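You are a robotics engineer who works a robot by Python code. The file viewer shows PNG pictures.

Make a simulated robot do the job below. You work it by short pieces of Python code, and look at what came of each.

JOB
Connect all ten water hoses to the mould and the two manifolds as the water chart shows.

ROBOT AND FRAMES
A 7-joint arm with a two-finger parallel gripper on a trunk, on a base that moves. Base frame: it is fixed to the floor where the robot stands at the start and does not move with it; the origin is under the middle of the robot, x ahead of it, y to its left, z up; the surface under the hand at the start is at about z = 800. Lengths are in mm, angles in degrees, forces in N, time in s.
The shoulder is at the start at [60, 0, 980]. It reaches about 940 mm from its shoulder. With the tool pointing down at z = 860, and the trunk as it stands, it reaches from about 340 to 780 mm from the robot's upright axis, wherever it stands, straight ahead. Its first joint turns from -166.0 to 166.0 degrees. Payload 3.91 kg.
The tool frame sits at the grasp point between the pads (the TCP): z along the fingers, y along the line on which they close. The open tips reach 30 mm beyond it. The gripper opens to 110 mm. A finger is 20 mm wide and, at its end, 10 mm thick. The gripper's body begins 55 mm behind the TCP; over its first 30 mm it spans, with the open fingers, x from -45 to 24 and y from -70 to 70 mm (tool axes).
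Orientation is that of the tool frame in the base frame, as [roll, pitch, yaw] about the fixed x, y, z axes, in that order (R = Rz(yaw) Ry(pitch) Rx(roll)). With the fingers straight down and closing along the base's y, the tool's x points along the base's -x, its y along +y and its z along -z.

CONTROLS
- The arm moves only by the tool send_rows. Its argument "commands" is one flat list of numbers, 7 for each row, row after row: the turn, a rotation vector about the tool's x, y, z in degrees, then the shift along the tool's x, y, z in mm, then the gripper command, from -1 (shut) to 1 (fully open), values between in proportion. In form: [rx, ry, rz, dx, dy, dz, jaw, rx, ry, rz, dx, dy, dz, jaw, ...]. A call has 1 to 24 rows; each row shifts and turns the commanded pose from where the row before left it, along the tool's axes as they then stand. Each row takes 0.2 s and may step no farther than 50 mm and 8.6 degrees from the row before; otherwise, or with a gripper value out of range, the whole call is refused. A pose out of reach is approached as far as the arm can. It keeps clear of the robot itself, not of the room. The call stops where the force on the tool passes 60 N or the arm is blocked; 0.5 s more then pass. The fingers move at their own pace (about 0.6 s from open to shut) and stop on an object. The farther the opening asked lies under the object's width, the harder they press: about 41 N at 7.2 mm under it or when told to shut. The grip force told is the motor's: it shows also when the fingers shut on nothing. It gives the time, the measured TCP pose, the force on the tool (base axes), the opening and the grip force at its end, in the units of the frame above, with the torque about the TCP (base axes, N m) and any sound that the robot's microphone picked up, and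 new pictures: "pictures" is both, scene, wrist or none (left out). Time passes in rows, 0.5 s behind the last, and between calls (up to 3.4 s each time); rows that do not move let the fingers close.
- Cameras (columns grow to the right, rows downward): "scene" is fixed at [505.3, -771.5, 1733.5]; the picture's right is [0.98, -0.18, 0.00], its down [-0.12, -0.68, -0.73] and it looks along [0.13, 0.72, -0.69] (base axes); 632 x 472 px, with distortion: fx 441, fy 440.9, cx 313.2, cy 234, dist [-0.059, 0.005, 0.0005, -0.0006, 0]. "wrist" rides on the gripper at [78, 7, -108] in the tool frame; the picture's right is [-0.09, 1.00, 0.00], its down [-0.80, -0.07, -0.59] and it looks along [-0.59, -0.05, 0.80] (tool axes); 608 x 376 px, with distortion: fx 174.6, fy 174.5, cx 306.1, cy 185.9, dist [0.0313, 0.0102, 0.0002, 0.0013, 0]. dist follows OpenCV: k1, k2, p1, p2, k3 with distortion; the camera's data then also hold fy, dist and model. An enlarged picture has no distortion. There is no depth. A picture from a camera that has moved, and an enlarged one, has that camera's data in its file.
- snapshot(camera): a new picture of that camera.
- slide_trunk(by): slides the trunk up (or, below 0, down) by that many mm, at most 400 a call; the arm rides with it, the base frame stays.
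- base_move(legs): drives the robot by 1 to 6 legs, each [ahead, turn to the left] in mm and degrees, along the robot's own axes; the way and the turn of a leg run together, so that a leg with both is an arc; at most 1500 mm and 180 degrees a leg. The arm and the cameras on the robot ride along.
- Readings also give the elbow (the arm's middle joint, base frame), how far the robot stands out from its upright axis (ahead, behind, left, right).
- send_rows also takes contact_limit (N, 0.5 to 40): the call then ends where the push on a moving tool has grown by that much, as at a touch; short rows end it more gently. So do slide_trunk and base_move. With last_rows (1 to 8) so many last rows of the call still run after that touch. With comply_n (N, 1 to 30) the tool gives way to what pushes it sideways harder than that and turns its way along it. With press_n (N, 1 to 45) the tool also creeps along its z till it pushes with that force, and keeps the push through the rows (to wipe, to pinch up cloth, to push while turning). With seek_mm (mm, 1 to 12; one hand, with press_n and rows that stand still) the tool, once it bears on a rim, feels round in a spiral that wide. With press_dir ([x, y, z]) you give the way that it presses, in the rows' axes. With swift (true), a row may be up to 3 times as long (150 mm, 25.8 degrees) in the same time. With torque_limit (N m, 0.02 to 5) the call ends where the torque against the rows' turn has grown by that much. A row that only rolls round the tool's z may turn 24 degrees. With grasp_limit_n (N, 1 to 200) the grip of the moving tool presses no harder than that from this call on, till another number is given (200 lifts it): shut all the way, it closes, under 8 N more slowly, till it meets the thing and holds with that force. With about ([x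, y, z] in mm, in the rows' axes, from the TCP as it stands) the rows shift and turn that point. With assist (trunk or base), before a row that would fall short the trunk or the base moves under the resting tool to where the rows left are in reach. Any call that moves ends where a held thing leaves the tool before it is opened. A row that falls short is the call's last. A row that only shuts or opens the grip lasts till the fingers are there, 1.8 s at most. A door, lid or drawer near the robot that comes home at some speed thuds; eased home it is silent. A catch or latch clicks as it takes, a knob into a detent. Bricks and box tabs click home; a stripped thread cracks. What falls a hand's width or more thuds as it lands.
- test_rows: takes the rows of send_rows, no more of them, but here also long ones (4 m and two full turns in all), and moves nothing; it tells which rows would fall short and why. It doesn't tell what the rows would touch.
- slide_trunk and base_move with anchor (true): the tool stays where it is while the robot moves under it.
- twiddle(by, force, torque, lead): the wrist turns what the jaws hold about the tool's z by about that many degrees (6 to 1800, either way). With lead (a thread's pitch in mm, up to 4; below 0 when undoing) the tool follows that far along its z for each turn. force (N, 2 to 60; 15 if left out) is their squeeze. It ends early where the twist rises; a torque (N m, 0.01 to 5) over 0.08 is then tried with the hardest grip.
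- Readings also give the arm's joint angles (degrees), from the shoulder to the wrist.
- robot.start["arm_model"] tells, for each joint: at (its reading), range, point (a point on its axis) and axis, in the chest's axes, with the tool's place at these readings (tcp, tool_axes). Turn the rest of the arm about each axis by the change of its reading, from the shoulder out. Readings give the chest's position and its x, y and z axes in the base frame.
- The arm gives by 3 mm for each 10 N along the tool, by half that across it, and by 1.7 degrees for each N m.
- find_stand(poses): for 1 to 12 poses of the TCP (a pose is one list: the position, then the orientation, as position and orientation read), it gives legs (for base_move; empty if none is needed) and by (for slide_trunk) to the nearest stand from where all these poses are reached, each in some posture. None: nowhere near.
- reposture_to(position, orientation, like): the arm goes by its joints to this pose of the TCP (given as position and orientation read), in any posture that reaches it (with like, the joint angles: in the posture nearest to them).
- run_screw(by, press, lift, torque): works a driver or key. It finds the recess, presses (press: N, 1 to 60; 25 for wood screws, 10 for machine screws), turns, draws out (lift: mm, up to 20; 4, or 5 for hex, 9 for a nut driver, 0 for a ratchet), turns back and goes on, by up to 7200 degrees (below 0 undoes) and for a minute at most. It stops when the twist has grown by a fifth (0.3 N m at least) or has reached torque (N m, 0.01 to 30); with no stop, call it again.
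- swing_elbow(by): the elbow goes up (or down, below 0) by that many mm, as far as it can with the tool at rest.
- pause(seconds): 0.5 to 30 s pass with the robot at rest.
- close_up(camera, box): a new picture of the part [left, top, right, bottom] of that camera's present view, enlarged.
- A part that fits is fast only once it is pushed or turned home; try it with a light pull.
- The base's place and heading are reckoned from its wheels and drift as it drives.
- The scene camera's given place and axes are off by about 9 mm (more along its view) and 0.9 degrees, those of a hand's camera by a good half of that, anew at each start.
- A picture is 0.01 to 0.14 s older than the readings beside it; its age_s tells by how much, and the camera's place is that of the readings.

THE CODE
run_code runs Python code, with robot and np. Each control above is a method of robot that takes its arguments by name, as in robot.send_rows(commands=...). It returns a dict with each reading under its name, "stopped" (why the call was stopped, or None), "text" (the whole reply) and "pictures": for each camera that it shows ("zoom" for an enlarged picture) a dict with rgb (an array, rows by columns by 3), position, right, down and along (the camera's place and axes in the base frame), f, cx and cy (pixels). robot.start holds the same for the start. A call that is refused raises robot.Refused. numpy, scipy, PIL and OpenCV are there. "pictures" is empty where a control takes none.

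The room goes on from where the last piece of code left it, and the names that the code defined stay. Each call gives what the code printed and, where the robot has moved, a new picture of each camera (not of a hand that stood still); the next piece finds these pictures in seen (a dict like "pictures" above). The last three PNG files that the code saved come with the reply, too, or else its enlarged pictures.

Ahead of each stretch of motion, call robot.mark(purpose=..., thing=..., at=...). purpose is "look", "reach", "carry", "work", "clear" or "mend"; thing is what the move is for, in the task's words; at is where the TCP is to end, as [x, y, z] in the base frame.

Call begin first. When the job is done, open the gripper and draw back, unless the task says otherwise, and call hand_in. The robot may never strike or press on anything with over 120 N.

Request:
begin()

```text
The code runs in /workdir/runs/start0.
t: 0.0
position: [387.2, 151.8, 1201.0]
orientation: [-180.0, 0.0, -180.0]
contact_force: [-0.8, 0.3, 0.1]
ft_torque: [-0.01, 0.01, -0.01]
opening: 110.1
gripper_force: 0.1
joint angles: [-24.4, -4.1, 0.5, 93.0, 0.0, 91.1, 24.8]
elbow: [69.7, 4.5, 1361.5]
trunk travel left (down, up): [-425.0, 185.0]
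robot x, y, heading: [-1.9, -1.0, 0.1]
stands out: [438.0, 250.0, 258.0, 258.0]
chest position: [-0.1, -0.4, 980.1]
chest axes: [[1.0, 0.0, 0.0], [0.0, 1.0, -0.0001], [0.0, 0.0001, 1.0]]
at 0 s; pictures: scene, wrist
```

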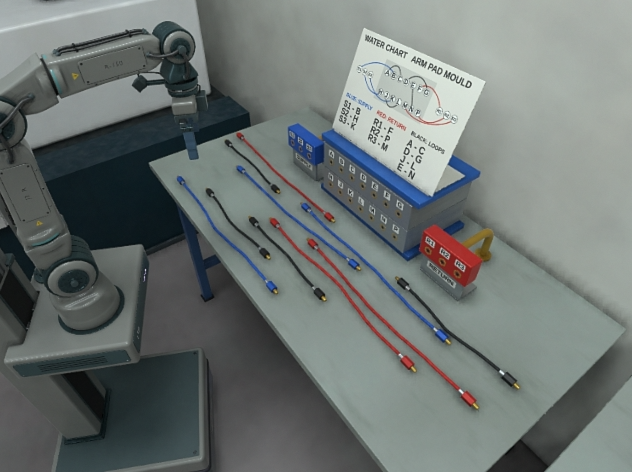

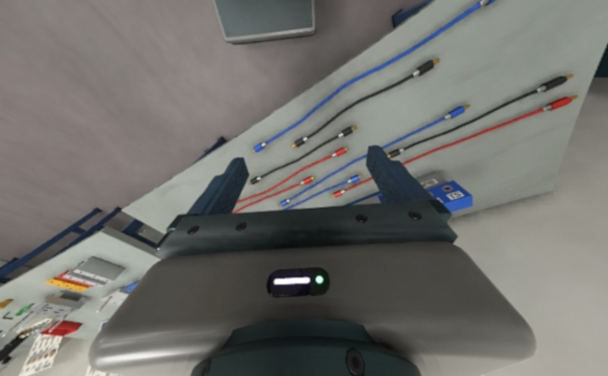

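```python
from PIL import Image
import cv2, json
print({k:(v if k!='pictures' else list(v.keys())) for k,v in robot.start.items() if k!='text'})
for c,p in robot.start['pictures'].items():
    print(c,{k:v for k,v in p.items() if k!='rgb'})
def save(img,name):
    Image.fromarray(img).save(name)
r=robot.close_up(camera='scene',box=[330,20,495,200])
print(r['text']); z=r['pictures']['zoom']; print(z['rgb'].shape, {k:v for k,v in z.items() if k!='rgb'})
save(z['rgb'],'chart.png')
r=robot.close_up(camera='scene',box=[280,115,420,255]); save(r['pictures']['zoom']['rgb'],'mould.png')
r=robot.close_up(camera='scene',box=[400,215,510,305]); save(r['pictures']['zoom']['rgb'],'ret.png')
```

```text
{'stopped': None, 't': 0.0, 'position': [387.2, 151.8, 1201.0], 'orientation': [-180.0, 0.0, -180.0], 'contact_force': [-0.8, 0.3, 0.1], 'ft_torque': [-0.01, 0.01, -0.01], 'opening': 110.1, 'gripper_force': 0.1, 'joint angles': [-24.4, -4.1, 0.5, 93.0, 0.0, 91.1, 24.8], 'elbow': [69.7, 4.5, 1361.5], 'trunk travel left (down, up)': [-425.0, 185.0], 'robot x, y, heading': [-1.9, -1.0, 0.1], 'stands out': [438.0, 250.0, 258.0, 258.0], 'chest position': [-0.1, -0.4, 980.1], 'chest axes': [[1.0, 0.0, 0.0], [0.0, 1.0, -0.0001], [0.0, 0.0001, 1.0]], 'pictures': ['scene', 'wrist'], 'arm_model': {'at': [-24.37, -4.06, 0.46, 92.97, 0.03, 91.09, 24.83], 'range': [[-164.0, 164.0], [-84.0, 118.0], [-147.0, 147.0], [2.0, 147.0], [-164.0, 164.0], [-115.0, 115.0], [-172.0, 172.0]], 'point': [[60.0, -0.1, -159.9], [60.0, -0.1, 0.1], [52.6, -3.5, 113.8], [69.7, 4.6, 381.8], [170.6, 51.3, 421.7], [386.6, 151.2, 426.3], [386.6, 151.2, 356.3]], 'axis': [[0.0, 0.0001, -1.0], [-0.4126, 0.9109, 0.0001], [-0.0645, -0.0293, 0.9975], [-0.4199, 0.9076, -0.0005], [0.9074, 0.4198, 0.0191], [-0.4199, 0.9076, 0.0001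], [0.0, 0.0001, -1.0]], 'slides': [False, False, False, False, False, False, False], 'tcp': [386.6, 151.3, 221.3], 'tool_axes': [[-1.0, 0.0, 0.0], [0.0, 1.0, 0.0001], [0.0, 0.0001, -1.0]]}}
scene {'position': array([ 505.3, -771.5, 1733.5]), 'right': array([ 0.9838, -0.1795,  0.    ]), 'down': array([-0.1232, -0.6753, -0.7272]), 'along': array([ 0.1305,  0.7154, -0.6864]), 'f': 441.0, 'cx': 313.2, 'cy': 234.0, 'fy': 440.9, 'dist': array([-0.059 ,  0.005 ,  0.0005, -0.0006,  0.    ]), 'model': 'radial', 'age_s': 0.129}
wrist {'position': array([ 309.4,  158.5, 1311.5]), 'right': array([0.087 , 0.9962, 0.0011]), 'down': array([ 0.8011, -0.0706,  0.5944]), 'along': array([ 0.5922, -0.0509, -0.8042]), 'f': 174.6, 'cx': 306.1, 'cy': 185.9, 'fy': 174.5, 'dist': array([0.0313, 0.0102, 0.0002, 0.0013, 0.    ]), 'model': 'radial', 'age_s': 0.101}
2.54 times; it has an f, cx and cy of its own
(472, 632, 3) {'position': array([ 505.3, -771.5, 1733.5]), 'right': array([ 0.9838, -0.1795,  0.    ]), 'down': array([-0.1232, -0.6753, -0.7272]), 'along': array([ 0.1305,  0.7154, -0.6864]), 'f': 1122.0, 'cx': 57.1, 'cy': 558.9, 'age_s': 0.129}
at 0 s; pictures: chart.png, mould.png, ret.png
```

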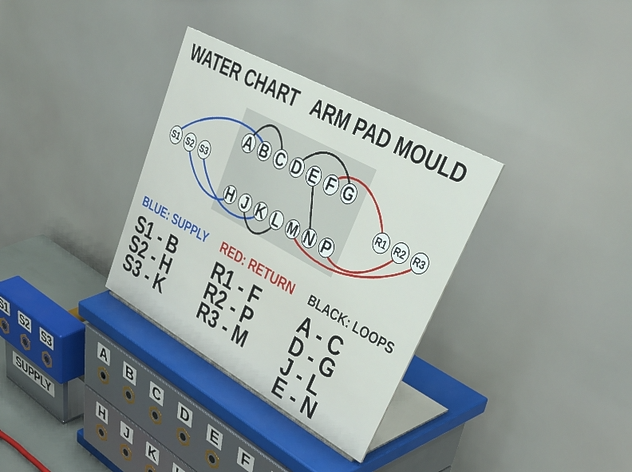

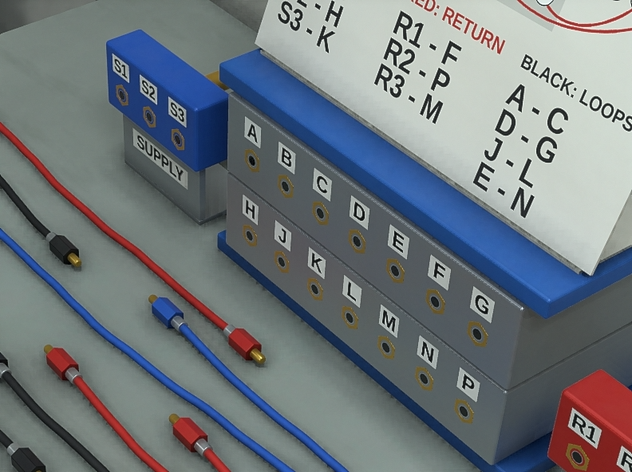

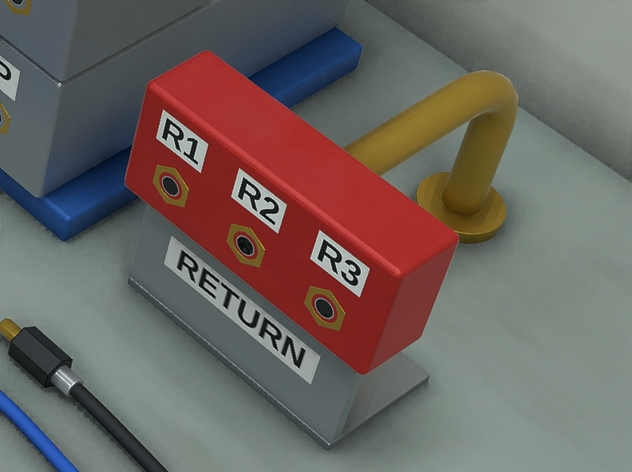

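```python
Z={}
def zoom(name,cam,box):
    r=robot.close_up(camera=cam,box=box); z=r['pictures']['zoom']; Z[name]=z; save(z['rgb'],name+'.png'); return z
zoom('h1','scene',[160,120,370,277]);
zoom('h2','scene',[230,195,440,352]);
zoom('h3','scene',[340,270,540,420]);
```

```text
at 0 s; pictures: h1.png, h2.png, h3.png
```

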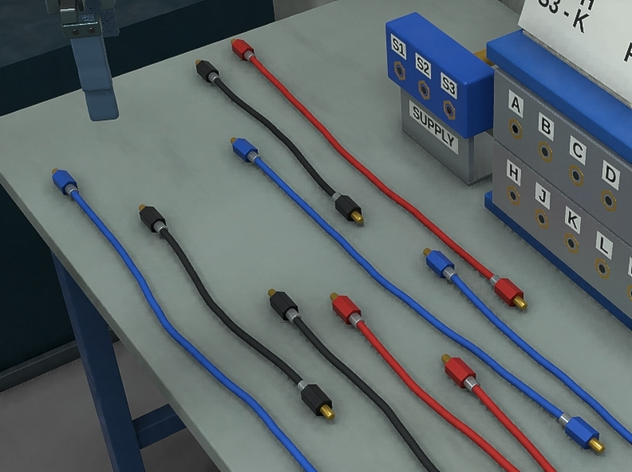

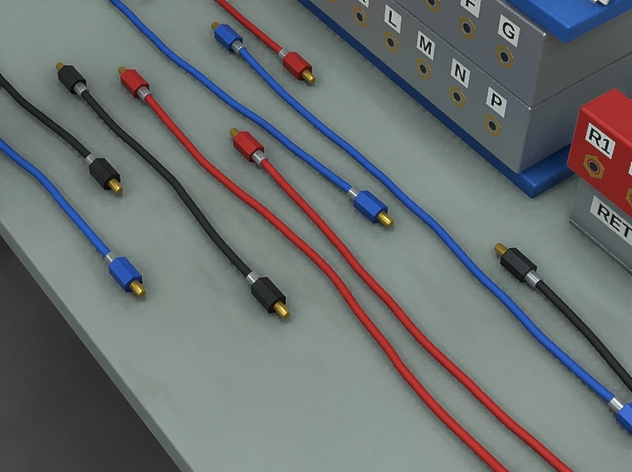

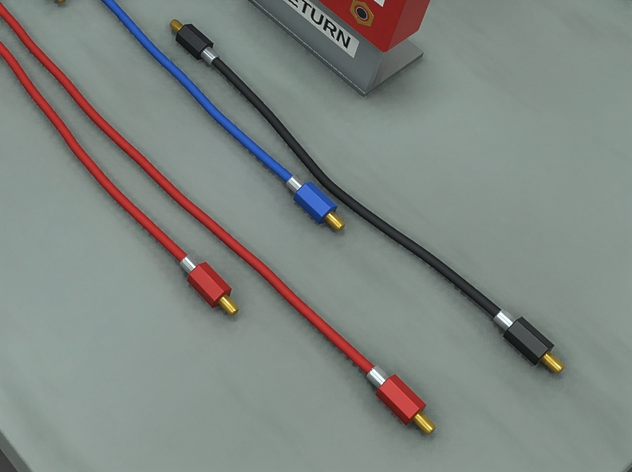

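```python
def ray(p,u,v):
    x=(u-p['cx'])/p['f']; y=(v-p['cy'])/p.get('fy',p['f'])
    if 'dist' in p and p['dist'] is not None:
        K=np.array([[p['f'],0,p['cx']],[0,p.get('fy',p['f']),p['cy']],[0,0,1]])
        x,y=cv2.undistortPointsIter(np.array([[[u,v]]],float),K,np.array(p['dist']),None,None,(3,50,1e-9))[0,0]
    d=x*np.array(p['right'])+y*np.array(p['down'])+np.array(p['along'])
    return np.array(p['position'],float),d/np.linalg.norm(d)
def onz(p,u,v,z):
    o,d=ray(p,u,v); return o+d*(z-o[2])/d[2]
def proj(p,X):
    X=np.atleast_2d(X)-np.array(p['position'])
    c=np.stack([X@p['right'],X@p['down'],X@p['along']],1)
    K=np.array([[p['f'],0,p['cx']],[0,p.get('fy',p['f']),p['cy']],[0,0,1]])
    D=np.array(p['dist']) if 'dist' in p else np.zeros(5)
    return cv2.projectPoints(c,np.zeros(3),np.zeros(3),K,D)[0][:,0]
np.set_printoptions(precision=1,suppress=True,linewidth=160)
S=robot.start['pictures']['scene']
W0=robot.start['pictures']['wrist']
for n,(u,v) in dict(t1=(149,163),t2=(313,109),t3=(626,329),t4=(384,471),t5=(490,471)).items(): print(n,onz(S,u,v,800))
H={'b1':[(181,181),(272,287)],'k1':[(210,192),(265,253)],'k2':[(254,222),(320,293)],'r1':[(275,223),(408,364)],'r2':[(313,244),(469,399)],'b2':[(241,170),(353,264)],'b3':[(306,208),(442,336)],'k3':[(229,144),(276,189)],'r3':[(240,137),(329,217)],'k4':[(403,284),(509,379)]}
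for k,(a,b) in H.items():
    A=onz(S,*a,810);B=onz(S,*b,810);print(k,A,B,np.linalg.norm(A-B))
im=cv2.resize(S['rgb'],None,fx=2,fy=2,interpolation=cv2.INTER_CUBIC); save(im,'s.png')
zoom('w1','wrist',[230,0,608,234]);
zoom('p1','scene',[440,360,540,420]);
```

```text
t1 [145.2 695.3 800. ]
t2 [827.2 997.3 800. ]
t3 [1413.7 -294.8  800. ]
t4 [ 698.2 -499.2  800. ]
t5 [ 906.9 -541.1  800. ]
b1 [272.  542.1 810. ] [533.5   5.2 810. ] 597.2099356649123
k1 [372.5 459.3 810. ] [527.9 136.8 810. ] 358.07490404170767
k2 [507.6 278.5 810. ] [657.5 -38.4 810. ] 350.62743734085416
r1 [572.1 262.  810. ] [ 819.6 -284.6  810. ] 599.9458400789293
r2 [672.5 148.4 810. ] [ 924.4 -393.3  810. ] 597.4792532548518
b2 [484.5 569.8 810. ] [770.1  48.2 810. ] 594.6410465776302
b3 [680.  316.6 810. ] [ 927.8 -226.7  810. ] 597.0661040316895
k3 [448.8 755.5 810. ] [595.9 434.8 810. ] 352.80209143410053
r3 [494.3 800.2 810. ] [744.5 259.5 810. ] 595.7004978578784
k4 [886.6 -48.8 810. ] [1036.  -366.3  810. ] 350.9253251554732
at 0 s; pictures: s.png, w1.png, p1.png
```

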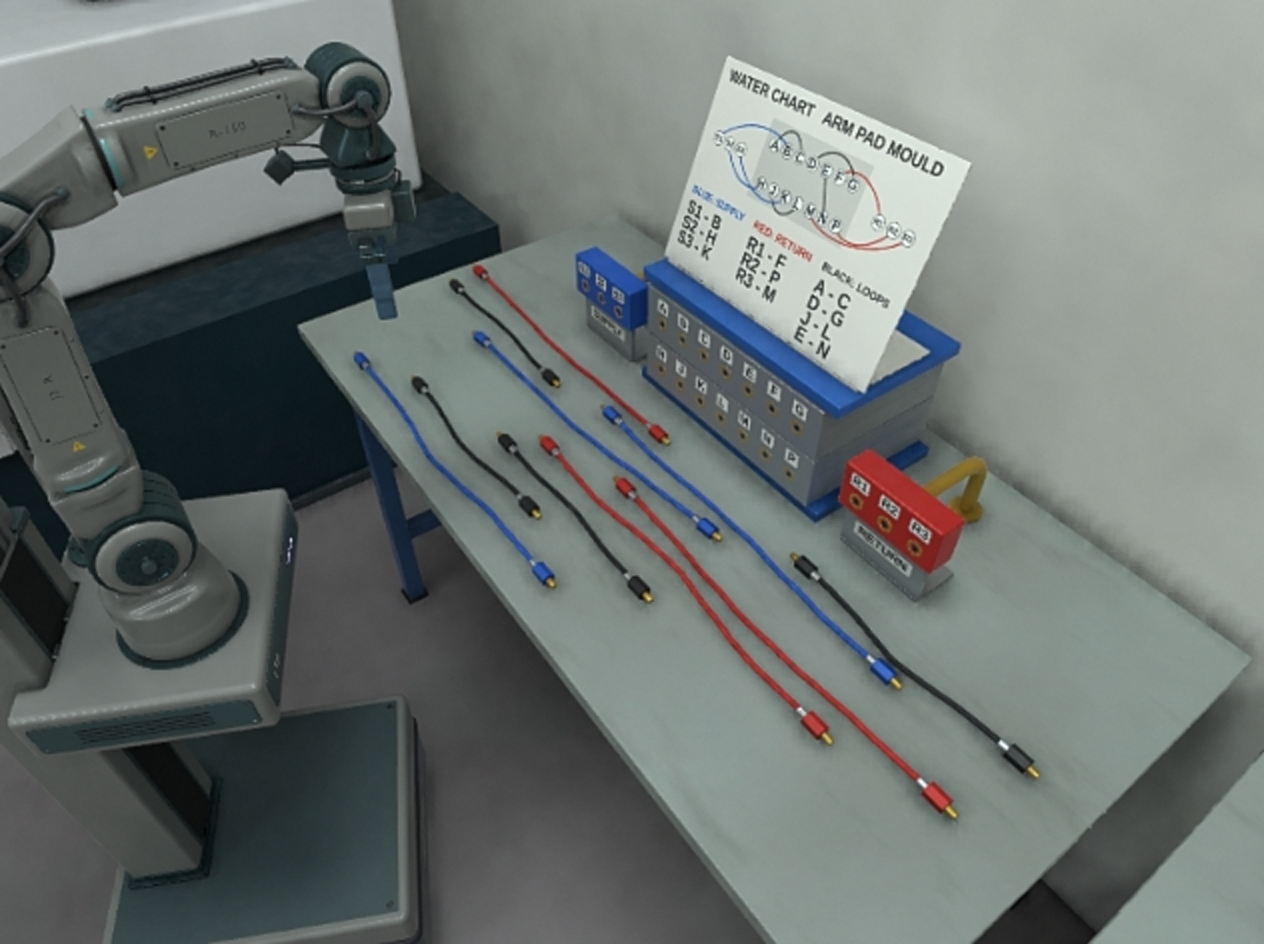

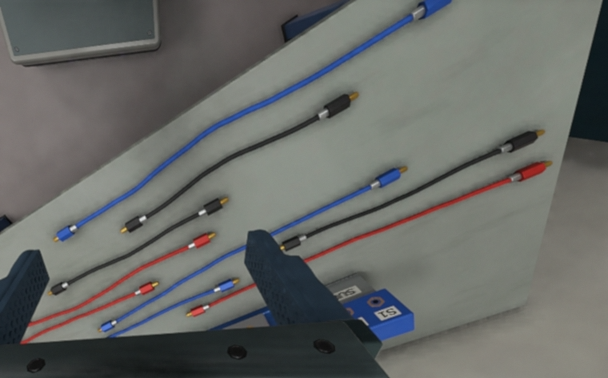

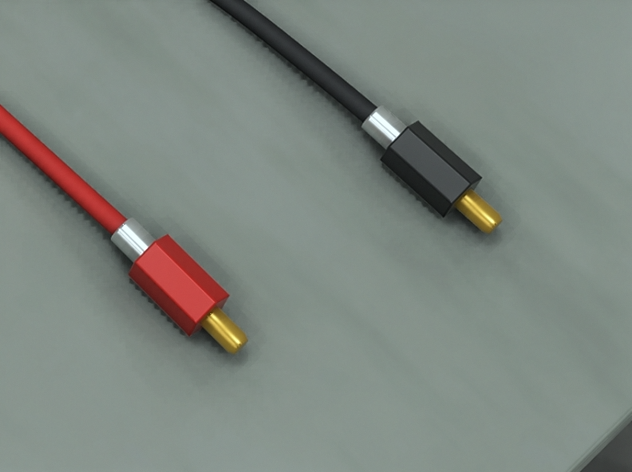

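```python
zoom('m1','scene',[280,120,385,199]);
zoom('m2','scene',[315,160,420,262]);
zoom('m3','scene',[405,220,510,305]);
```

```text
at 0 s; pictures: m1.png, m2.png, m3.png
```

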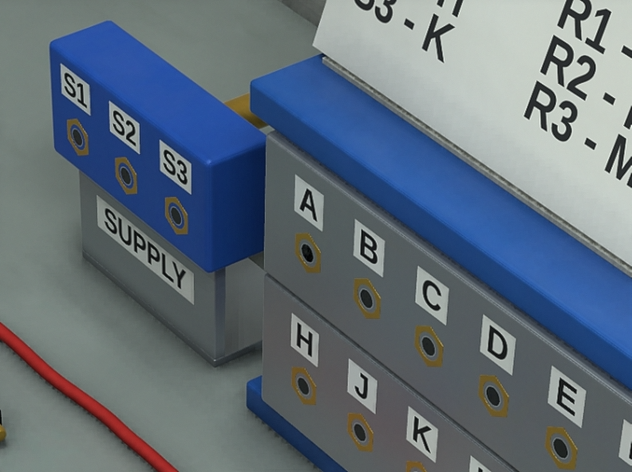

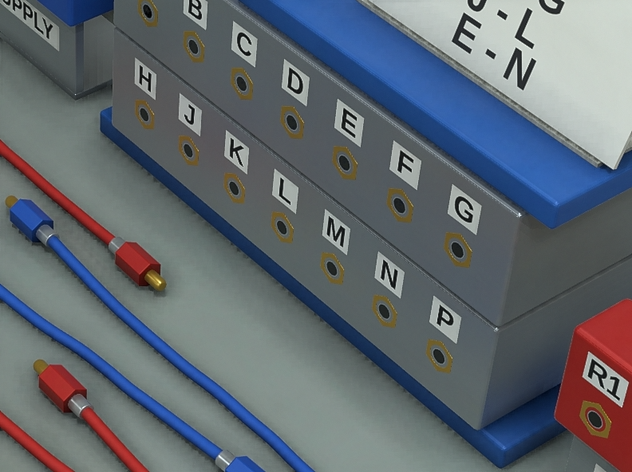

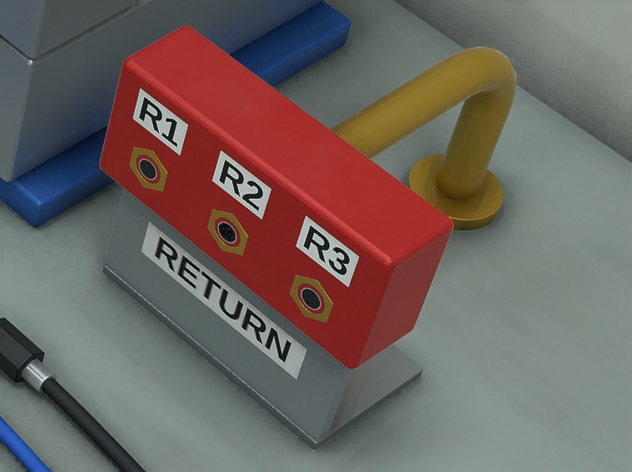

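```python
a=onz(Z['m2'],100,131,800); b=onz(Z['m3'],37,228,800); print(a,b, np.degrees(np.arctan2(*(a-b)[[1,0]]))-90)
TH=np.radians(24.8)
def mk(TH):
    return np.array([[np.cos(TH),-np.sin(TH),0],[np.sin(TH),np.cos(TH),0],[0,0,1]])
RT=mk(TH)
toT=lambda X:np.array(X)@RT
toB=lambda X:np.array(X)@RT.T
print(toT(a),toT(b))
print('S base',toT(onz(Z['m1'],82,258,800)),toT(onz(Z['m1'],215,366,800)))
print('R base',toT(onz(Z['m3'],103,270,800)),toT(onz(Z['m3'],316,448,800)),toT(onz(Z['m3'],422,376,800)))
def onu(p,x,y,U):
    o,d=ray(p,x,y); o=toT(o); d=toT(d); return o+d*(U-o[0])/d[0]
U0=toT(a)[0]
px={'A':('m1',307,253),'B':('m1',367,298),'C':('m1',429,346),'D':('m2',291,121),'E':('m2',344,162),'F':('m2',400,205),'G':('m2',458,249),
'H':('m2',145,114),'J':('m2',188,150),'K':('m2',234,188),'L':('m2',282,227),'M':('m2',332,268),'N':('m2',384,311),'P':('m2',439,356),
'S1':('m1',78,137),'S2':('m1',126,175),'S3':('m1',176,215),'R1':('m3',148,169),'R2':('m3',228,232),'R3':('m3',311,299)}
for k,(n,x,y) in px.items(): print(k,onu(Z[n],x,y,U0))
print('top plate',onu(Z['m1'],250,85,U0),onu(Z['m1'],250,110,U0),onu(Z['m2'],556,205,U0),onu(Z['m2'],552,228,U0))
print('block',onu(Z['m2'],522,218,U0),onu(Z['m2'],483,430,U0),onu(Z['m2'],112,125,U0))
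print('R',[onu(Z['m3'],*q,U0) for q in [(125,62),(100,167),(387,266),(350,370)]])
for k,(a_,b_) in H.items(): print(k,toT(onz(S,*a_,810)),toT(onz(S,*b_,810)))
for n,(u,v) in dict(t1=(149,163),t2=(313,109),t3=(626,329),t4=(384,471),t5=(490,471)).items(): print(n,toT(onz(S,u,v,800)))
```

```text
[750.9 425.2 800. ] [932.5  38.5 800. ] 25.149259051150196
[860.  71. 800.] [ 862.6 -356.2  800. ]
S base [865.6 254.9 800. ] [868.3 114.6 800. ]
R base [ 869.7 -397.6  800. ] [ 870.7 -539.9  800. ] [ 948.5 -539.7  800. ]
A [860.   18.4 936.6]
B [860.  -34.  937.5]
C [860.  -85.9 937.5]
D [ 860.  -136.5  937.8]
E [ 860.  -188.5  937.8]
F [ 860.  -240.9  938. ]
G [ 860.  -292.4  938.6]
H [860.   16.7 849.3]
J [860.  -33.9 848.8]
K [860.  -85.8 848.8]
L [ 860.  -137.6  849.3]
M [ 860.  -189.2  849.5]
N [ 860.  -240.5  849.4]
P [ 860.  -292.2  849.7]
S1 [860.  245.5 894. ]
S2 [860.  194.  894.2]
S3 [860.  142.4 894.2]
R1 [ 860.  -415.5  895.3]
R2 [ 860.  -467.1  895.8]
R3 [ 860.  -518.2  895.4]
top plate [ 860.    72.3 1012.8] [860.   72.  997.9] [ 860.  -356.2 1015.7] [ 860.  -356.9  999.4]
block [ 860.  -334.9  991.7] [ 860.  -337.7  821.1] [860.   56.1 814.9]
R [array([ 860. , -388.1,  945.5]), array([ 860. , -388. ,  873.9]), array([ 860. , -547.2,  944.2]), array([ 860. , -547.7,  873.7])]
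b1 [474.3 378.  810. ] [ 486.5 -219.   810. ]
k1 [530.8 260.7 810. ] [536.6 -97.3 810. ]
k2 [577.6  39.9 810. ] [ 580.8 -310.7  810. ]
r1 [629.2  -2.2 810. ] [ 624.6 -602.1  810. ]
r2 [ 672.7 -147.4  810. ] [ 674.2 -744.8  810. ]
b2 [678.9 314.  810. ] [ 719.3 -279.2  810. ]
b3 [750.    2.1 810. ] [ 747.2 -594.9  810. ]
k3 [724.3 497.6 810. ] [723.3 144.8 810. ]
r3 [784.3 519.  810. ] [784.7 -76.7 810. ]
k4 [ 784.3 -416.2  810. ] [ 786.8 -767.1  810. ]
t1 [423.5 570.3 800. ]
t2 [1169.2  558.4  800. ]
t3 [1159.7 -860.6  800. ]
t4 [ 424.5 -746.1  800. ]
t5 [ 596.3 -871.6  800. ]
at 0 s; pictures: none, as the robot has not moved
```

```python
zoom('g1','scene',[110,10,250,165]);
zoom('g2','wrist',[140,120,480,330]);
zoom('g3','scene',[0,200,240,472]);
```

```text
at 0 s; pictures: g1.png, g2.png, g3.png
```

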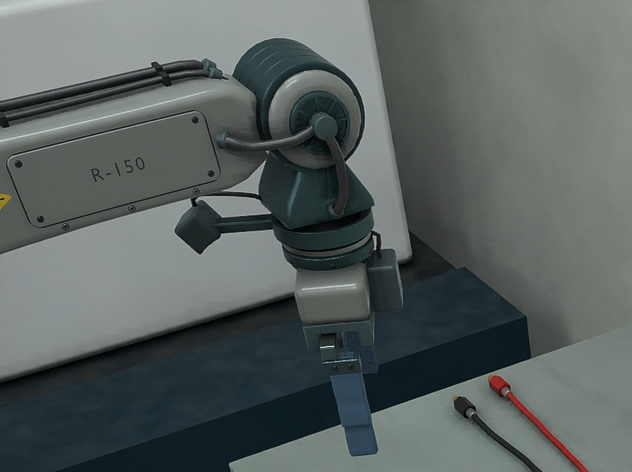

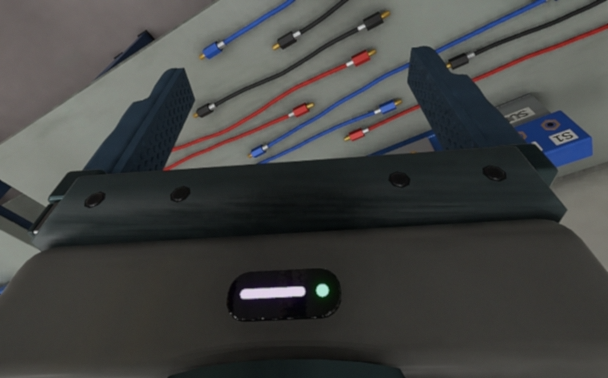

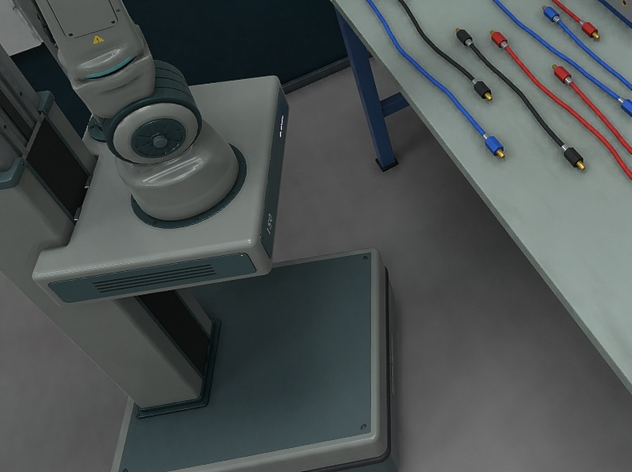

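```python
from scipy.spatial.transform import Rotation as Rot, Slerp
def pose(r): return np.array(r['position'],float), Rot.from_euler('xyz',r['orientation'],degrees=True).as_matrix()
p0,R0=pose(robot.start)
camT=R0.T@(W0['position']-p0); camR=R0.T@np.stack([W0['right'],W0['down'],W0['along']],1)
print(camT); print(np.array2string(camR,precision=4))
def ontoolx(p,P,R,x,y,val,ax=0):
    o,d=ray(p,x,y); o=R.T@(o-P); d=R.T@d; return o+d*(val-o[ax])/d[ax]
for q in [(186,69),(170,69),(413,47),(432,48),(150,98),(135,103),(445,65),(465,72),(85,168),(525,142)]:
    print(q,ontoolx(Z['g2'],p0,R0,*q,10))
for q in [(92,360),(160,262),(460,245),(535,345)]: print(q,ontoolx(W0,p0,R0,*q,24))
# side view
def ony(p,x,y,Y):
    o,d=ray(p,x,y); return R0.T@(o+d*(Y-o[1])/d[1]-p0)
for q in [(349,455),(378,455),(345,425),(335,380)]: print('fing',ony(Z['g1'],*q,151.8-65))
for q in [(298,285),(368,285),(302,322),(370,320),(305,350)]: print('body',ony(Z['g1'],*q,151.8-73))
for q in [(175,232),(200,254),(222,228),(200,202)]: print('cam',ony(Z['g1'],*q,151.8))
for q in [(400,255),(402,305),(378,312)]: print('box',ony(Z['g1'],*q,151.8-15))
for q in [(272,268),(278,78),(35,278)]: print('chest',onz(Z['g3'],*q,820))
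for zz in (150,200,250,300): print(zz,[onz(Z['g3'],*q,zz) for q in [(378,250),(385,450)]])
print('leg',toT(onz(Z['g3'],388,165,0)))
```

```text
[  77.8    6.7 -110.5]
[[-0.087  -0.8011 -0.5922]
 [ 0.9962 -0.0706 -0.0509]
 [-0.0011 -0.5944  0.8042]]
(186, 69) [ 10.  -54.3  30.2]
(170, 69) [ 10.  -62.8  31.6]
(413, 47) [10.  56.3 34.3]
(432, 48) [10.  64.4 31.5]
(150, 98) [ 10.  -62.8   5. ]
(135, 103) [ 10.  -68.1   1.9]
(445, 65) [10.  64.1 13.9]
(465, 72) [10.  69.5  6.6]
(85, 168) [ 10.  -68.6 -36.3]
(525, 142) [ 10.   68.9 -37.5]
(92, 360) [ 24.  -47.3 -98.6]
(160, 262) [ 24.  -49.  -75.9]
(460, 245) [ 24.   51.5 -75.2]
(535, 345) [ 24.   49.1 -97.9]
fing [  5.6 -65.   15.3]
fing [-15.5 -65.   17.8]
fing [  3.5 -65.  -10.8]
fing [  3.3 -65.  -48.5]
body [  12.1  -73.  -126.5]
body [ -33.5  -73.  -122.4]
body [ 15.2 -73.  -99.5]
body [-30.2 -73.  -96.7]
body [ 17.7 -73.  -78.3]
cam [  97.2   -0.  -137.9]
cam [  84.9   -0.  -120.7]
cam [  65.3   -0.  -138.3]
cam [  75.1   -0.  -157.7]
box [ -54.1  -15.  -115.1]
box [-49.2 -15.  -76.7]
box [-31.1 -15.  -72.8]
chest [ 203.  -165.8  820. ]
chest [174.  220.9 820. ]
chest [-117.  -123.1  820. ]
150 [array([233.3, 282.9, 150. ]), array([ 247.8, -186. ,  150. ])]
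200 [array([241.9, 249.6, 200. ]), array([ 255.9, -204.5,  200. ])]
250 [array([250.4, 216.3, 250. ]), array([ 264.1, -223. ,  250. ])]
300 [array([259., 183., 300.]), array([ 272.2, -241.5,  300. ])]
leg [496.5 510.7   0. ]
at 0 s; pictures: none, as the robot has not moved
```

```python
from scipy.optimize import least_squares
AM=robot.start['arm_model']
Q0=np.array(AM['at']); RNG=np.array(AM['range']); PT=np.array(AM['point']); AX=np.array(AM['axis']); AX/=np.linalg.norm(AX,axis=1)[:,None]
TCP0=np.array(AM['tcp']); TA0=np.array(AM['tool_axes']).T
def rotm(ax,a):
    K=np.array([[0,-ax[2],ax[1]],[ax[2],0,-ax[0]],[-ax[1],ax[0],0]]); return np.eye(3)+np.sin(a)*K+(1-np.cos(a))*K@K
def fk(q,full=False):
    R=np.eye(3); t=np.zeros(3); pts=[]; axs=[]
    for i in range(7):
        pts.append(R@PT[i]+t); axs.append(R@AX[i])
        Ri=rotm(AX[i],np.radians(q[i]-Q0[i])); t=t+R@(PT[i]-Ri@PT[i]); R=R@Ri
    if full: return R@TCP0+t,R@TA0,np.array(pts),np.array(axs)
    return R@TCP0+t,R@TA0
def Rz(a): return Rot.from_euler('z',a,degrees=True).as_matrix()
TILT=30.
def toolR(yaw,tilt=TILT,lean=0,pitch=0):
    # yaw: heading of plug tip; returns tool axes in same frame
    t=np.radians(tilt)
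    M=np.array([[-np.cos(t),0,np.sin(t)],[0,1,0],[-np.sin(t),0,-np.cos(t)]])
    return Rz(yaw)@Rot.from_euler('y',-pitch,degrees=True).as_matrix()@Rot.from_euler('x',lean,degrees=True).as_matrix()@M
def ik(p,R,q0,w=0.02):
    def f(q):
        P,Rr=fk(q); return np.r_[P-p,200*Rot.from_matrix(Rr@R.T).as_rotvec(),w*q[2],0.002*(q-q0)]
    s=least_squares(f,np.clip(q0,RNG[:,0]+1,RNG[:,1]-1),bounds=(RNG[:,0],RNG[:,1]))
    return s.x,np.linalg.norm(s.fun[:6])
tests={'S1':(825,245,895,0),'R3':(825,-518,895,0),'L':(825,-137,850,0),'D':(825,-137,938,0),'r3r':(785,-77,810,-90),'k4l':(784,-416,810,90),'r2r':(674,-745,810,-90),'b1l':(474,378,810,90),'b1r':(486,-219,810,-90),'k1r':(537,-97,810,-90),'k3l':(724,498,810,90),'r3l':(784,519,810,90),
'back':(520,-130,810,160),'back2':(550,-130,810,-140),'back3':(600,-400,810,-150),'back4':(600,100,810,150)}
for bu,bv,tz in [(170,-110,0),(170,-110,100),(170,-110,170)]:
    print(bu,bv,tz)
    for k,(u,v,z,yw) in tests.items():
        R=toolR(yw); p=np.array([u-bu,v-bv,z-980-tz])-25*R[:,2]
        az=np.degrees(np.arctan2(p[1],p[0]-60))
        q,e=ik(p,R,np.array([-az,30,0,80,0,70,az-yw]))
        print('  ',k,q,round(e,1))
```

```text
170 -110 0
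   S1 [-36.7  41.   -0.3  80.1 -28.7  37.6  56.2] 0.0
   R3 [ 40.5  46.1   0.3  70.4  27.8  43.3 -57.4] 0.0
   L [  3.5  30.2   0.3 109.1   7.7  10.9 -10.4] 0.0
   D [  3.3  22.2   0.1 104.8   4.   23.1  -6.5] 0.0
   r3r [-15.1  44.8  -0.3  88.7 -33.8  59.7 125.7] 0.0
   k4l [  37.3   64.3    0.2   48.6   23.3   86.6 -132.6] 0.0
   r2r [ 49.4  61.6  -0.4  54.3 -27.5  43.9  57.1] 0.0
   b1l [-56.3  31.1   0.7 116.9  68.7  16.7 -97.5] 0.0
   b1r [  6.5  16.4   8.3 147.  -59.5  38.  147. ] 16.6
   k1r [-22.8  20.9  -0.1 137.9 -43.1  42.4 150.3] 0.0
   k3l [-44.8  64.9   0.3  47.5  27.6  48.9 -60. ] 0.0
   r3l [-42.6  82.4   3.5  11.8  20.1  62.8 -52.6] 16.2
   back [  11.3   27.1    3.3  125.3    5.3   57.2 -172. ] 0.0
   back2 [ -7.6  27.9  -0.1 123.6 -18.8  56.  161.9] 0.0
   back3 [ 26.2  39.   -0.2 100.7 -28.2  61.2 142. ] 0.0
   back4 [ -17.9   35.8    0.2  107.2   25.1   60.6 -149. ] 0.0
170 -110 100
   S1 [-36.9  49.1  -0.6  83.  -37.7  28.3  67.1] 0.0
   R3 [ 40.7  53.6   0.5  73.6  34.5  34.1 -66.1] 0.0
   L [  5.2  41.7   2.6 109.9  -6.6  -1.5   2.9] 0.0
   D [  3.6  31.4   0.4 109.4   8.6   9.3 -11.4] 0.0
   r3r [-15.2  55.2  -0.4  87.8 -37.3  51.9 132.3] 0.0
   k4l [  37.3   73.2    0.3   47.1   23.6   79.8 -135.6] 0.0
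   r2r [ 49.3  70.6  -0.5  52.9 -31.7  37.2  62.9] 0.0
   b1l [-55.8  44.3   1.2 116.  -69.1 -16.3  38.3] 0.0
   b1r [-39.3  47.1 -39.7 147.  -73.3   1.8 172. ] 11.1
   k1r [-23.1  38.3  -0.5 136.8 -59.8  31.9 171.3] 0.0
   k3l [-44.8  73.8   0.4  45.9  31.   42.5 -65. ] 0.0
   r3l [-42.6  90.1   4.6  11.8  20.5  55.4 -56. ] 18.7
   back [  12.3   41.7    4.5  124.3    4.2   43.6 -172. ] 0.0
   back2 [ -7.8  42.1  -0.3 122.6 -22.6  43.5 167.9] 0.0
   back3 [ 26.1  50.3  -0.4  99.8 -31.4  52.1 148.1] 0.0
   back4 [ -17.8   47.8    0.3  106.3   28.4   50.7 -154.9] 0.0
170 -110 170
   S1 [-37.1  56.1  -0.9  82.3 -45.9  23.5  76.5] 0.0
   R3 [ 40.8  60.3   0.7  72.9  40.1  29.3 -72.9] 0.0
   L [  3.8  50.7   0.7 107.9  -8.   -8.7   4.7] 0.0
   D [  5.5  39.5   2.9 110.1   2.1   0.5  -5.9] 0.0
   r3r [-15.3  63.5  -0.5  84.5 -39.8  48.  136.3] 0.0
   k4l [  37.3   81.7    0.3   41.2   23.8   77.5 -136.7] 0.0
   r2r [ 49.3  78.7  -0.6  47.9 -33.9  34.6  65.8] 0.0
   b1l [-55.5  54.2   1.5 112.8 -50.9 -19.4  18.8] 0.0
   b1r [ -2.5  51.9  -1.1 145.1  63.7 -32.9  32.6] 0.0
   k1r [-38.7  52.7 -16.7 133.  -54.7  16.3 172. ] 0.0
   k3l [-44.8  82.3   0.5  39.8  32.4  40.5 -67. ] 0.0
   r3l [-42.4  95.6   7.1  11.8  19.3  49.  -58.4] 26.5
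   back [  12.5   52.5    4.5  120.9    3.4   36.2 -172. ] 0.0
   back2 [ -8.2  52.7  -0.7 119.3 -25.5  36.8 172. ] 0.0
   back3 [ 26.   59.1  -0.5  96.6 -33.8  47.3 152. ] 0.0
   back4 [ -17.6   57.     0.5  103.1   30.8   45.3 -158.8] 0.0
at 0 s; pictures: none, as the robot has not moved
```

```python
tests.update({'b2l':(679,314,810,90),'b3l':(750,2,810,90),'r1r':(625,-602,810,-90),'far':(760,-450,810,-90),'far2':(760,200,810,90)})
for bu,bv,tz in [(130,-120,0),(130,-120,-80),(130,-120,-150),(90,-120,-80)]:
    print(bu,bv,tz)
    for k,(u,v,z,yw) in tests.items():
        R=toolR(yw); p=np.array([u-bu,v-bv,z-980-tz])-25*R[:,2]
        az=np.degrees(np.arctan2(p[1],p[0]-60))
        q,e=ik(p,R,np.array([-az,30,0,80,0,70,az-yw]))
        print('  ',k,q,round(e,1))
```

```text
130 -120 0
   S1 [-35.2  47.   -0.3  68.7 -25.2  41.9  50.6] 0.0
   R3 [ 37.6  50.4   0.3  62.   24.8  45.7 -51.5] 0.0
   L [  1.9  34.6   0.1 100.6   3.4  14.8  -4.9] 0.0
   D [ 1.9 27.4  0.  96.4  2.1 26.3 -3.5] 0.0
   r3r [-15.1  50.2  -0.3  77.7 -32.1  64.4 122.2] 0.0
   k4l [  34.7   72.5    0.2   31.7   24.1   93.6 -126.9] 0.0
   r2r [ 46.4  66.1  -0.3  44.9 -26.6  49.5  57.5] 0.0
   b1l [-52.9  34.1   0.7 110.7  59.5  19.8 -90.8] 0.0
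   b1r [ -3.2  17.8  -0.1 144.2 -59.5  35.4 147.8] 0.0
   k1r [-21.9  24.4  -0.2 130.6 -41.   45.  146.3] 0.0
   k3l [-43.3  82.    0.3  11.9  23.1  66.3 -52.4] 0.3
   r3l [-40.5  83.1  12.8  11.8  11.1  57.5 -53.1] 42.7
   back [   6.4   30.6    0.   117.9    7.7   61.  -171.9] 0.0
   back2 [ -8.2  31.7  -0.1 115.6 -17.7  60.  160.8] 0.0
   back3 [ 23.4  42.6  -0.2  93.3 -26.1  65.4 141.9] 0.0
   back4 [ -17.6   40.2    0.2   98.2   24.    64.9 -147. ] 0.0
   b2l [-32.8  46.    0.5  86.3  42.   38.1 -88.4] 0.0
   b3l [  -0.5   43.1    0.4   92.2   39.3   51.5 -116.2] 0.0
   r1r [ 39.8  44.2  -0.5  90.1 -43.5  33.2  84.3] 0.0
   far [ 20.4  49.3  -0.4  79.5 -39.3  47.   95.7] 0.0
   far2 [-19.5  48.9   0.4  80.4  39.5  47.1 -96.8] 0.0
130 -120 -80
   S1 [-35.2  43.3  -0.2  62.2 -21.4  51.3  45.1] 0.0
   R3 [ 37.5  47.2   0.2  54.8  21.5  55.3 -46.2] 0.0
   L [ 1.9 27.9  0.  96.9  2.1 25.2 -3.6] 0.0
   D [ 1.9 22.8  0.  89.6  1.5 37.6 -2.8] 0.0
   r3r [-15.   44.1  -0.2  75.1 -30.4  71.9 117.3] 0.0
   k4l [  34.7   70.5    0.2   22.8   24.8  103.6 -122.3] 0.0
   r2r [ 46.4  61.9  -0.3  40.3 -23.8  57.5  52.8] 0.0
   b1l [-53.1  25.8   0.4 108.3  40.7  26.9 -70.3] 0.0
   b1r [ -3.    4.4   0.1 141.1 -44.2  45.7 127.8] 0.0
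   k1r [-21.7  13.7  -0.  128.  -34.3  55.6 135.7] 0.0
   k3l [-43.2  75.9   1.1  11.8  21.4  70.8 -49.8] 5.6
   r3l [-40.4  77.3  12.9  11.9  10.3  61.8 -50.6] 47.1
   back [   6.4   21.6    0.   115.5    7.1   72.4 -170.3] 0.0
   back2 [ -8.2  22.9  -0.  113.2 -16.2  70.7 157.2] 0.0
   back3 [ 23.5  35.6  -0.2  90.9 -24.7  73.9 137.6] 0.0
   back4 [ -17.6   32.9    0.1   95.8   22.6   73.8 -143. ] 0.0
   b2l [-32.9  39.5   0.3  83.8  35.8  45.2 -80. ] 0.0
   b3l [  -0.6   36.2    0.2   89.8   35.5   59.  -109.3] 0.0
   r1r [ 39.9  37.4  -0.4  87.7 -35.8  40.3  74.6] 0.0
   far [ 20.5  43.1  -0.3  77.  -35.   54.   88.9] 0.0
   far2 [-19.6  42.6   0.3  77.9  35.2  54.1 -89.9] 0.0
130 -120 -150
   S1 [-35.1  42.2  -0.2  52.6 -19.   61.2  40.7] 0.0
   R3 [ 37.5  47.2   0.2  43.5  19.3  65.9 -41.7] 0.0
   L [ 1.9 23.7  0.  91.4  1.6 35.  -2.9] 0.0
   D [ 1.9 20.8  0.  81.1  1.2 48.2 -2.4] 0.0
   r3r [-15.   40.3  -0.2  70.1 -29.3  79.5 112.8] 0.0
   k4l [  34.9   70.2    1.3   11.8   25.5  112.2 -117.1] 7.7
   r2r [ 46.4  61.7  -0.2  29.3 -21.6  67.8  47.9] 0.0
   b1l [-53.3  20.1   0.2 104.   31.1  35.1 -58.9] 0.0
   b1r [ -2.9  -4.4   0.3 135.7 -36.8  56.5 116. ] 0.0
   k1r [-21.6   6.4   0.1 123.3 -30.6  65.8 128.4] 0.0
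   k3l [-43.   70.7   3.3  11.8  18.8  73.6 -47.5] 15.1
   r3l [-40.3  72.4  14.2  11.9   8.7  64.6 -48.5] 55.6
   back [   6.4   15.3   -0.   111.1    6.8   82.9 -169. ] 0.0
   back2 [ -8.2  16.9  -0.  108.9 -15.5  80.7 154.3] 0.0
   back3 [ 23.5  30.9  -0.1  86.4 -23.9  82.2 133.8] 0.0
   back4 [ -17.6   28.     0.1   91.4   21.9   82.4 -139.4] 0.0
   b2l [-33.   35.1   0.2  79.2  31.6  52.6 -73.5] 0.0
   b3l [  -0.6   31.6    0.2   85.4   32.9   66.5 -103.6] 0.0
   r1r [ 40.   32.9  -0.2  83.2 -30.8  47.9  67.5] 0.0
   far [ 20.5  39.2  -0.2  72.1 -32.   61.4  83.2] 0.0
   far2 [-19.7  38.6   0.2  73.1  32.2  61.4 -84.2] 0.0
90 -120 -80
   S1 [-33.2  50.4  -0.2  48.8 -19.   56.4  40.2] 0.0
   R3 [ 35.5  55.7   0.2  38.6  19.   61.8 -40.9] 0.0
   L [ 1.7 33.4  0.  87.5  1.7 29.1 -3. ] 0.0
   D [ 1.7 28.9  0.  79.9  1.3 41.2 -2.5] 0.0
   r3r [-14.1  50.6  -0.3  62.5 -29.7  76.7 113.5] 0.0
   k4l [  33.6   75.8    5.    11.8   21.6  103.6 -117.8] 21.4
   r2r [ 44.2  75.9  -0.5  11.9 -21.7  70.9  48.9] 3.8
   b1l [-49.5  28.8   0.4 103.1  39.3  30.3 -71.6] 0.0
   b1r [ -2.7   9.3   0.  134.4 -43.2  46.8 125.9] 0.0
   k1r [-19.7  18.1  -0.1 121.2 -34.2  56.9 132.8] 0.0
   k3l [-40.7  76.6   6.6  11.9  16.7  66.7 -51.4] 26.5
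   r3l [-38.6  78.   14.8  11.8   9.1  57.8 -52.4] 69.0
   back [   5.9   26.2    0.   107.6    7.2   75.5 -169.5] 0.0
   back2 [ -7.5  27.6  -0.1 105.2 -16.2  73.8 155.7] 0.0
   back3 [ 21.9  40.7  -0.2  81.5 -23.6  78.4 137. ] 0.0
   back4 [ -16.4   38.     0.1   86.6   21.7   78.  -142.3] 0.0
   b2l [-30.9  44.5   0.3  74.4  33.7  49.8 -78.5] 0.0
   b3l [  -0.5   41.8    0.3   79.5   33.9   62.9 -106.2] 0.0
   r1r [ 37.5  41.8  -0.3  79.5 -33.9  44.6  73.9] 0.0
   far [ 19.2  49.2  -0.3  65.2 -33.   59.3  86.2] 0.0
   far2 [-18.4  48.7   0.3  66.3  33.2  59.3 -87.2] 0.0
at 0 s; pictures: none, as the robot has not moved
```

```python
def drive(legs,x=-1.9,y=-1.0,h=0.1):
    out=[]
    for L,a in legs:
        for i in range(50):
            h+=a/100; x+=L/50*np.cos(np.radians(h)); y+=L/50*np.sin(np.radians(h)); h+=a/100
            c=toT([x,y,0])+Rz(h-24.8)@np.array([205,202,0]); out.append(c[0])
    return toT([x,y,0]),h,max(out)
legs=[[45,-28],[105,0],[86,52.9]]
print(drive(legs))
LAST=None
def show(r):
    global LAST; LAST=r
    P,R=pose(r)
    print('t',r['t'],'T',toT(P),'ori',r['orientation'],'F',toT(r['contact_force']),'tq',np.round(toT(r['ft_torque'])*100),'open',r['opening'],'gf',r['gripper_force'],'stop',r['stopped'],'q',r['joint angles'],'trunk',r['trunk travel left (down, up)'])
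    extra=[l for l in r['text'].split('\n') if not any(l.startswith(k) for k in ('t:','position','orientation','contact_force','ft_torque','opening','gripper_force','joint angles','elbow','trunk travel','robot x','stands out','chest'))]
    if extra: print('   ',' | '.join(extra))
robot.mark(purpose='reach',thing='water hoses and mould',at=[510,230,1121])
r=robot.base_move(legs=legs); show(r); print(r['robot x, y, heading'],toT(r['robot x, y, heading'][:2]+[0]))
r=robot.slide_trunk(by=-80); show(r)
```

```text
(array([ 170.7, -148.2,    0. ]), 24.99999999999996, np.float64(402.45386609980835))
t 5.0 T [ 556.4    2.6 1201.3] ori [-180.0, -0.1, -155.0] F [ 0.1 -0.5  0.2] tq [-1.  0.  2.] open 110.1 gf 0.0 stop None q [-24.4, -4.1, 0.5, 93.0, 0.0, 91.1, 24.8] trunk [-425.0, 185.0]
[217.1, -64.1, 24.9] [ 170.2 -149.3    0. ]
t 6.5 T [ 557.5    3.  1121.4] ori [-180.0, -0.1, -155.1] F [-0.6 -0.4 -0.9] tq [-1.  2. -2.] open 110.1 gf 0.0 stop None q [-24.0, -4.0, 0.8, 92.9, 0.1, 91.1, 24.9] trunk [-345.0, 265.0]
at 7 s; pictures: scene, wrist
```

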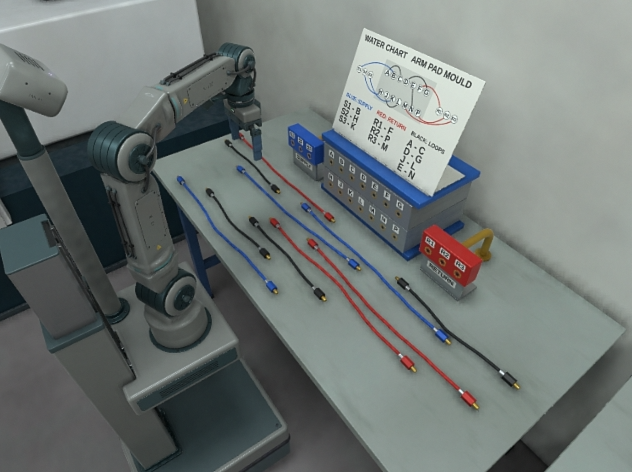

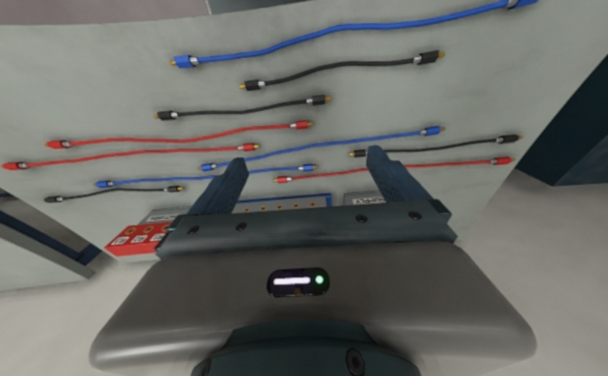

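```python
def zat(cam,X,mag=6,base=None,name=None):
    # zoom of camera on table-frame point X
    base=base or robot.snapshot(camera=cam)['pictures'][cam]
    c=proj(base,toB(X))[0]; h,w=base['rgb'].shape[:2]
    bw,bh=w/mag,h/mag
    l=float(np.clip(c[0]-bw/2,0,w-bw)); t=float(np.clip(c[1]-bh/2,0,h-bh))
    z=robot.close_up(camera=cam,box=[l,t,l+bw,t+bh])['pictures']['zoom']
    if name: Z[name]=z; save(z['rgb'],name+'.png')
    return z
W1=seen['wrist']; print({k:v for k,v in W1.items() if k!='rgb'})
P1,R1_=pose(LAST); print(R1_.T@(W1['position']-P1))
z=zat('wrist',[536,-97,810],6,W1,'a1'); print({k:v for k,v in z.items() if k!='rgb'})
zat('wrist',[770,-60,810],4,W1,'a2')
zat('wrist',[860,-60,850],4,W1,'a3');
```

```text
{'position': array([ 431. ,  210.4, 1230.3]), 'right': array([-0.3,  0.9, -0. ]), 'down': array([0.8, 0.3, 0.6]), 'along': array([ 0.6,  0.2, -0.8]), 'f': 174.6, 'cx': 306.1, 'cy': 185.9, 'fy': 174.5, 'dist': array([0., 0., 0., 0., 0.]), 'model': 'radial', 'age_s': 0.126}
[  78.2    7.3 -108.8]
{'position': array([ 431. ,  210.4, 1230.3]), 'right': array([-0.3,  0.9, -0. ]), 'down': array([0.8, 0.3, 0.6]), 'along': array([ 0.6,  0.2, -0.8]), 'f': 1059.8, 'cx': 589.8, 'cy': 740.6, 'age_s': 0.126}
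at 7 s; pictures: a1.png, a2.png, a3.png
```

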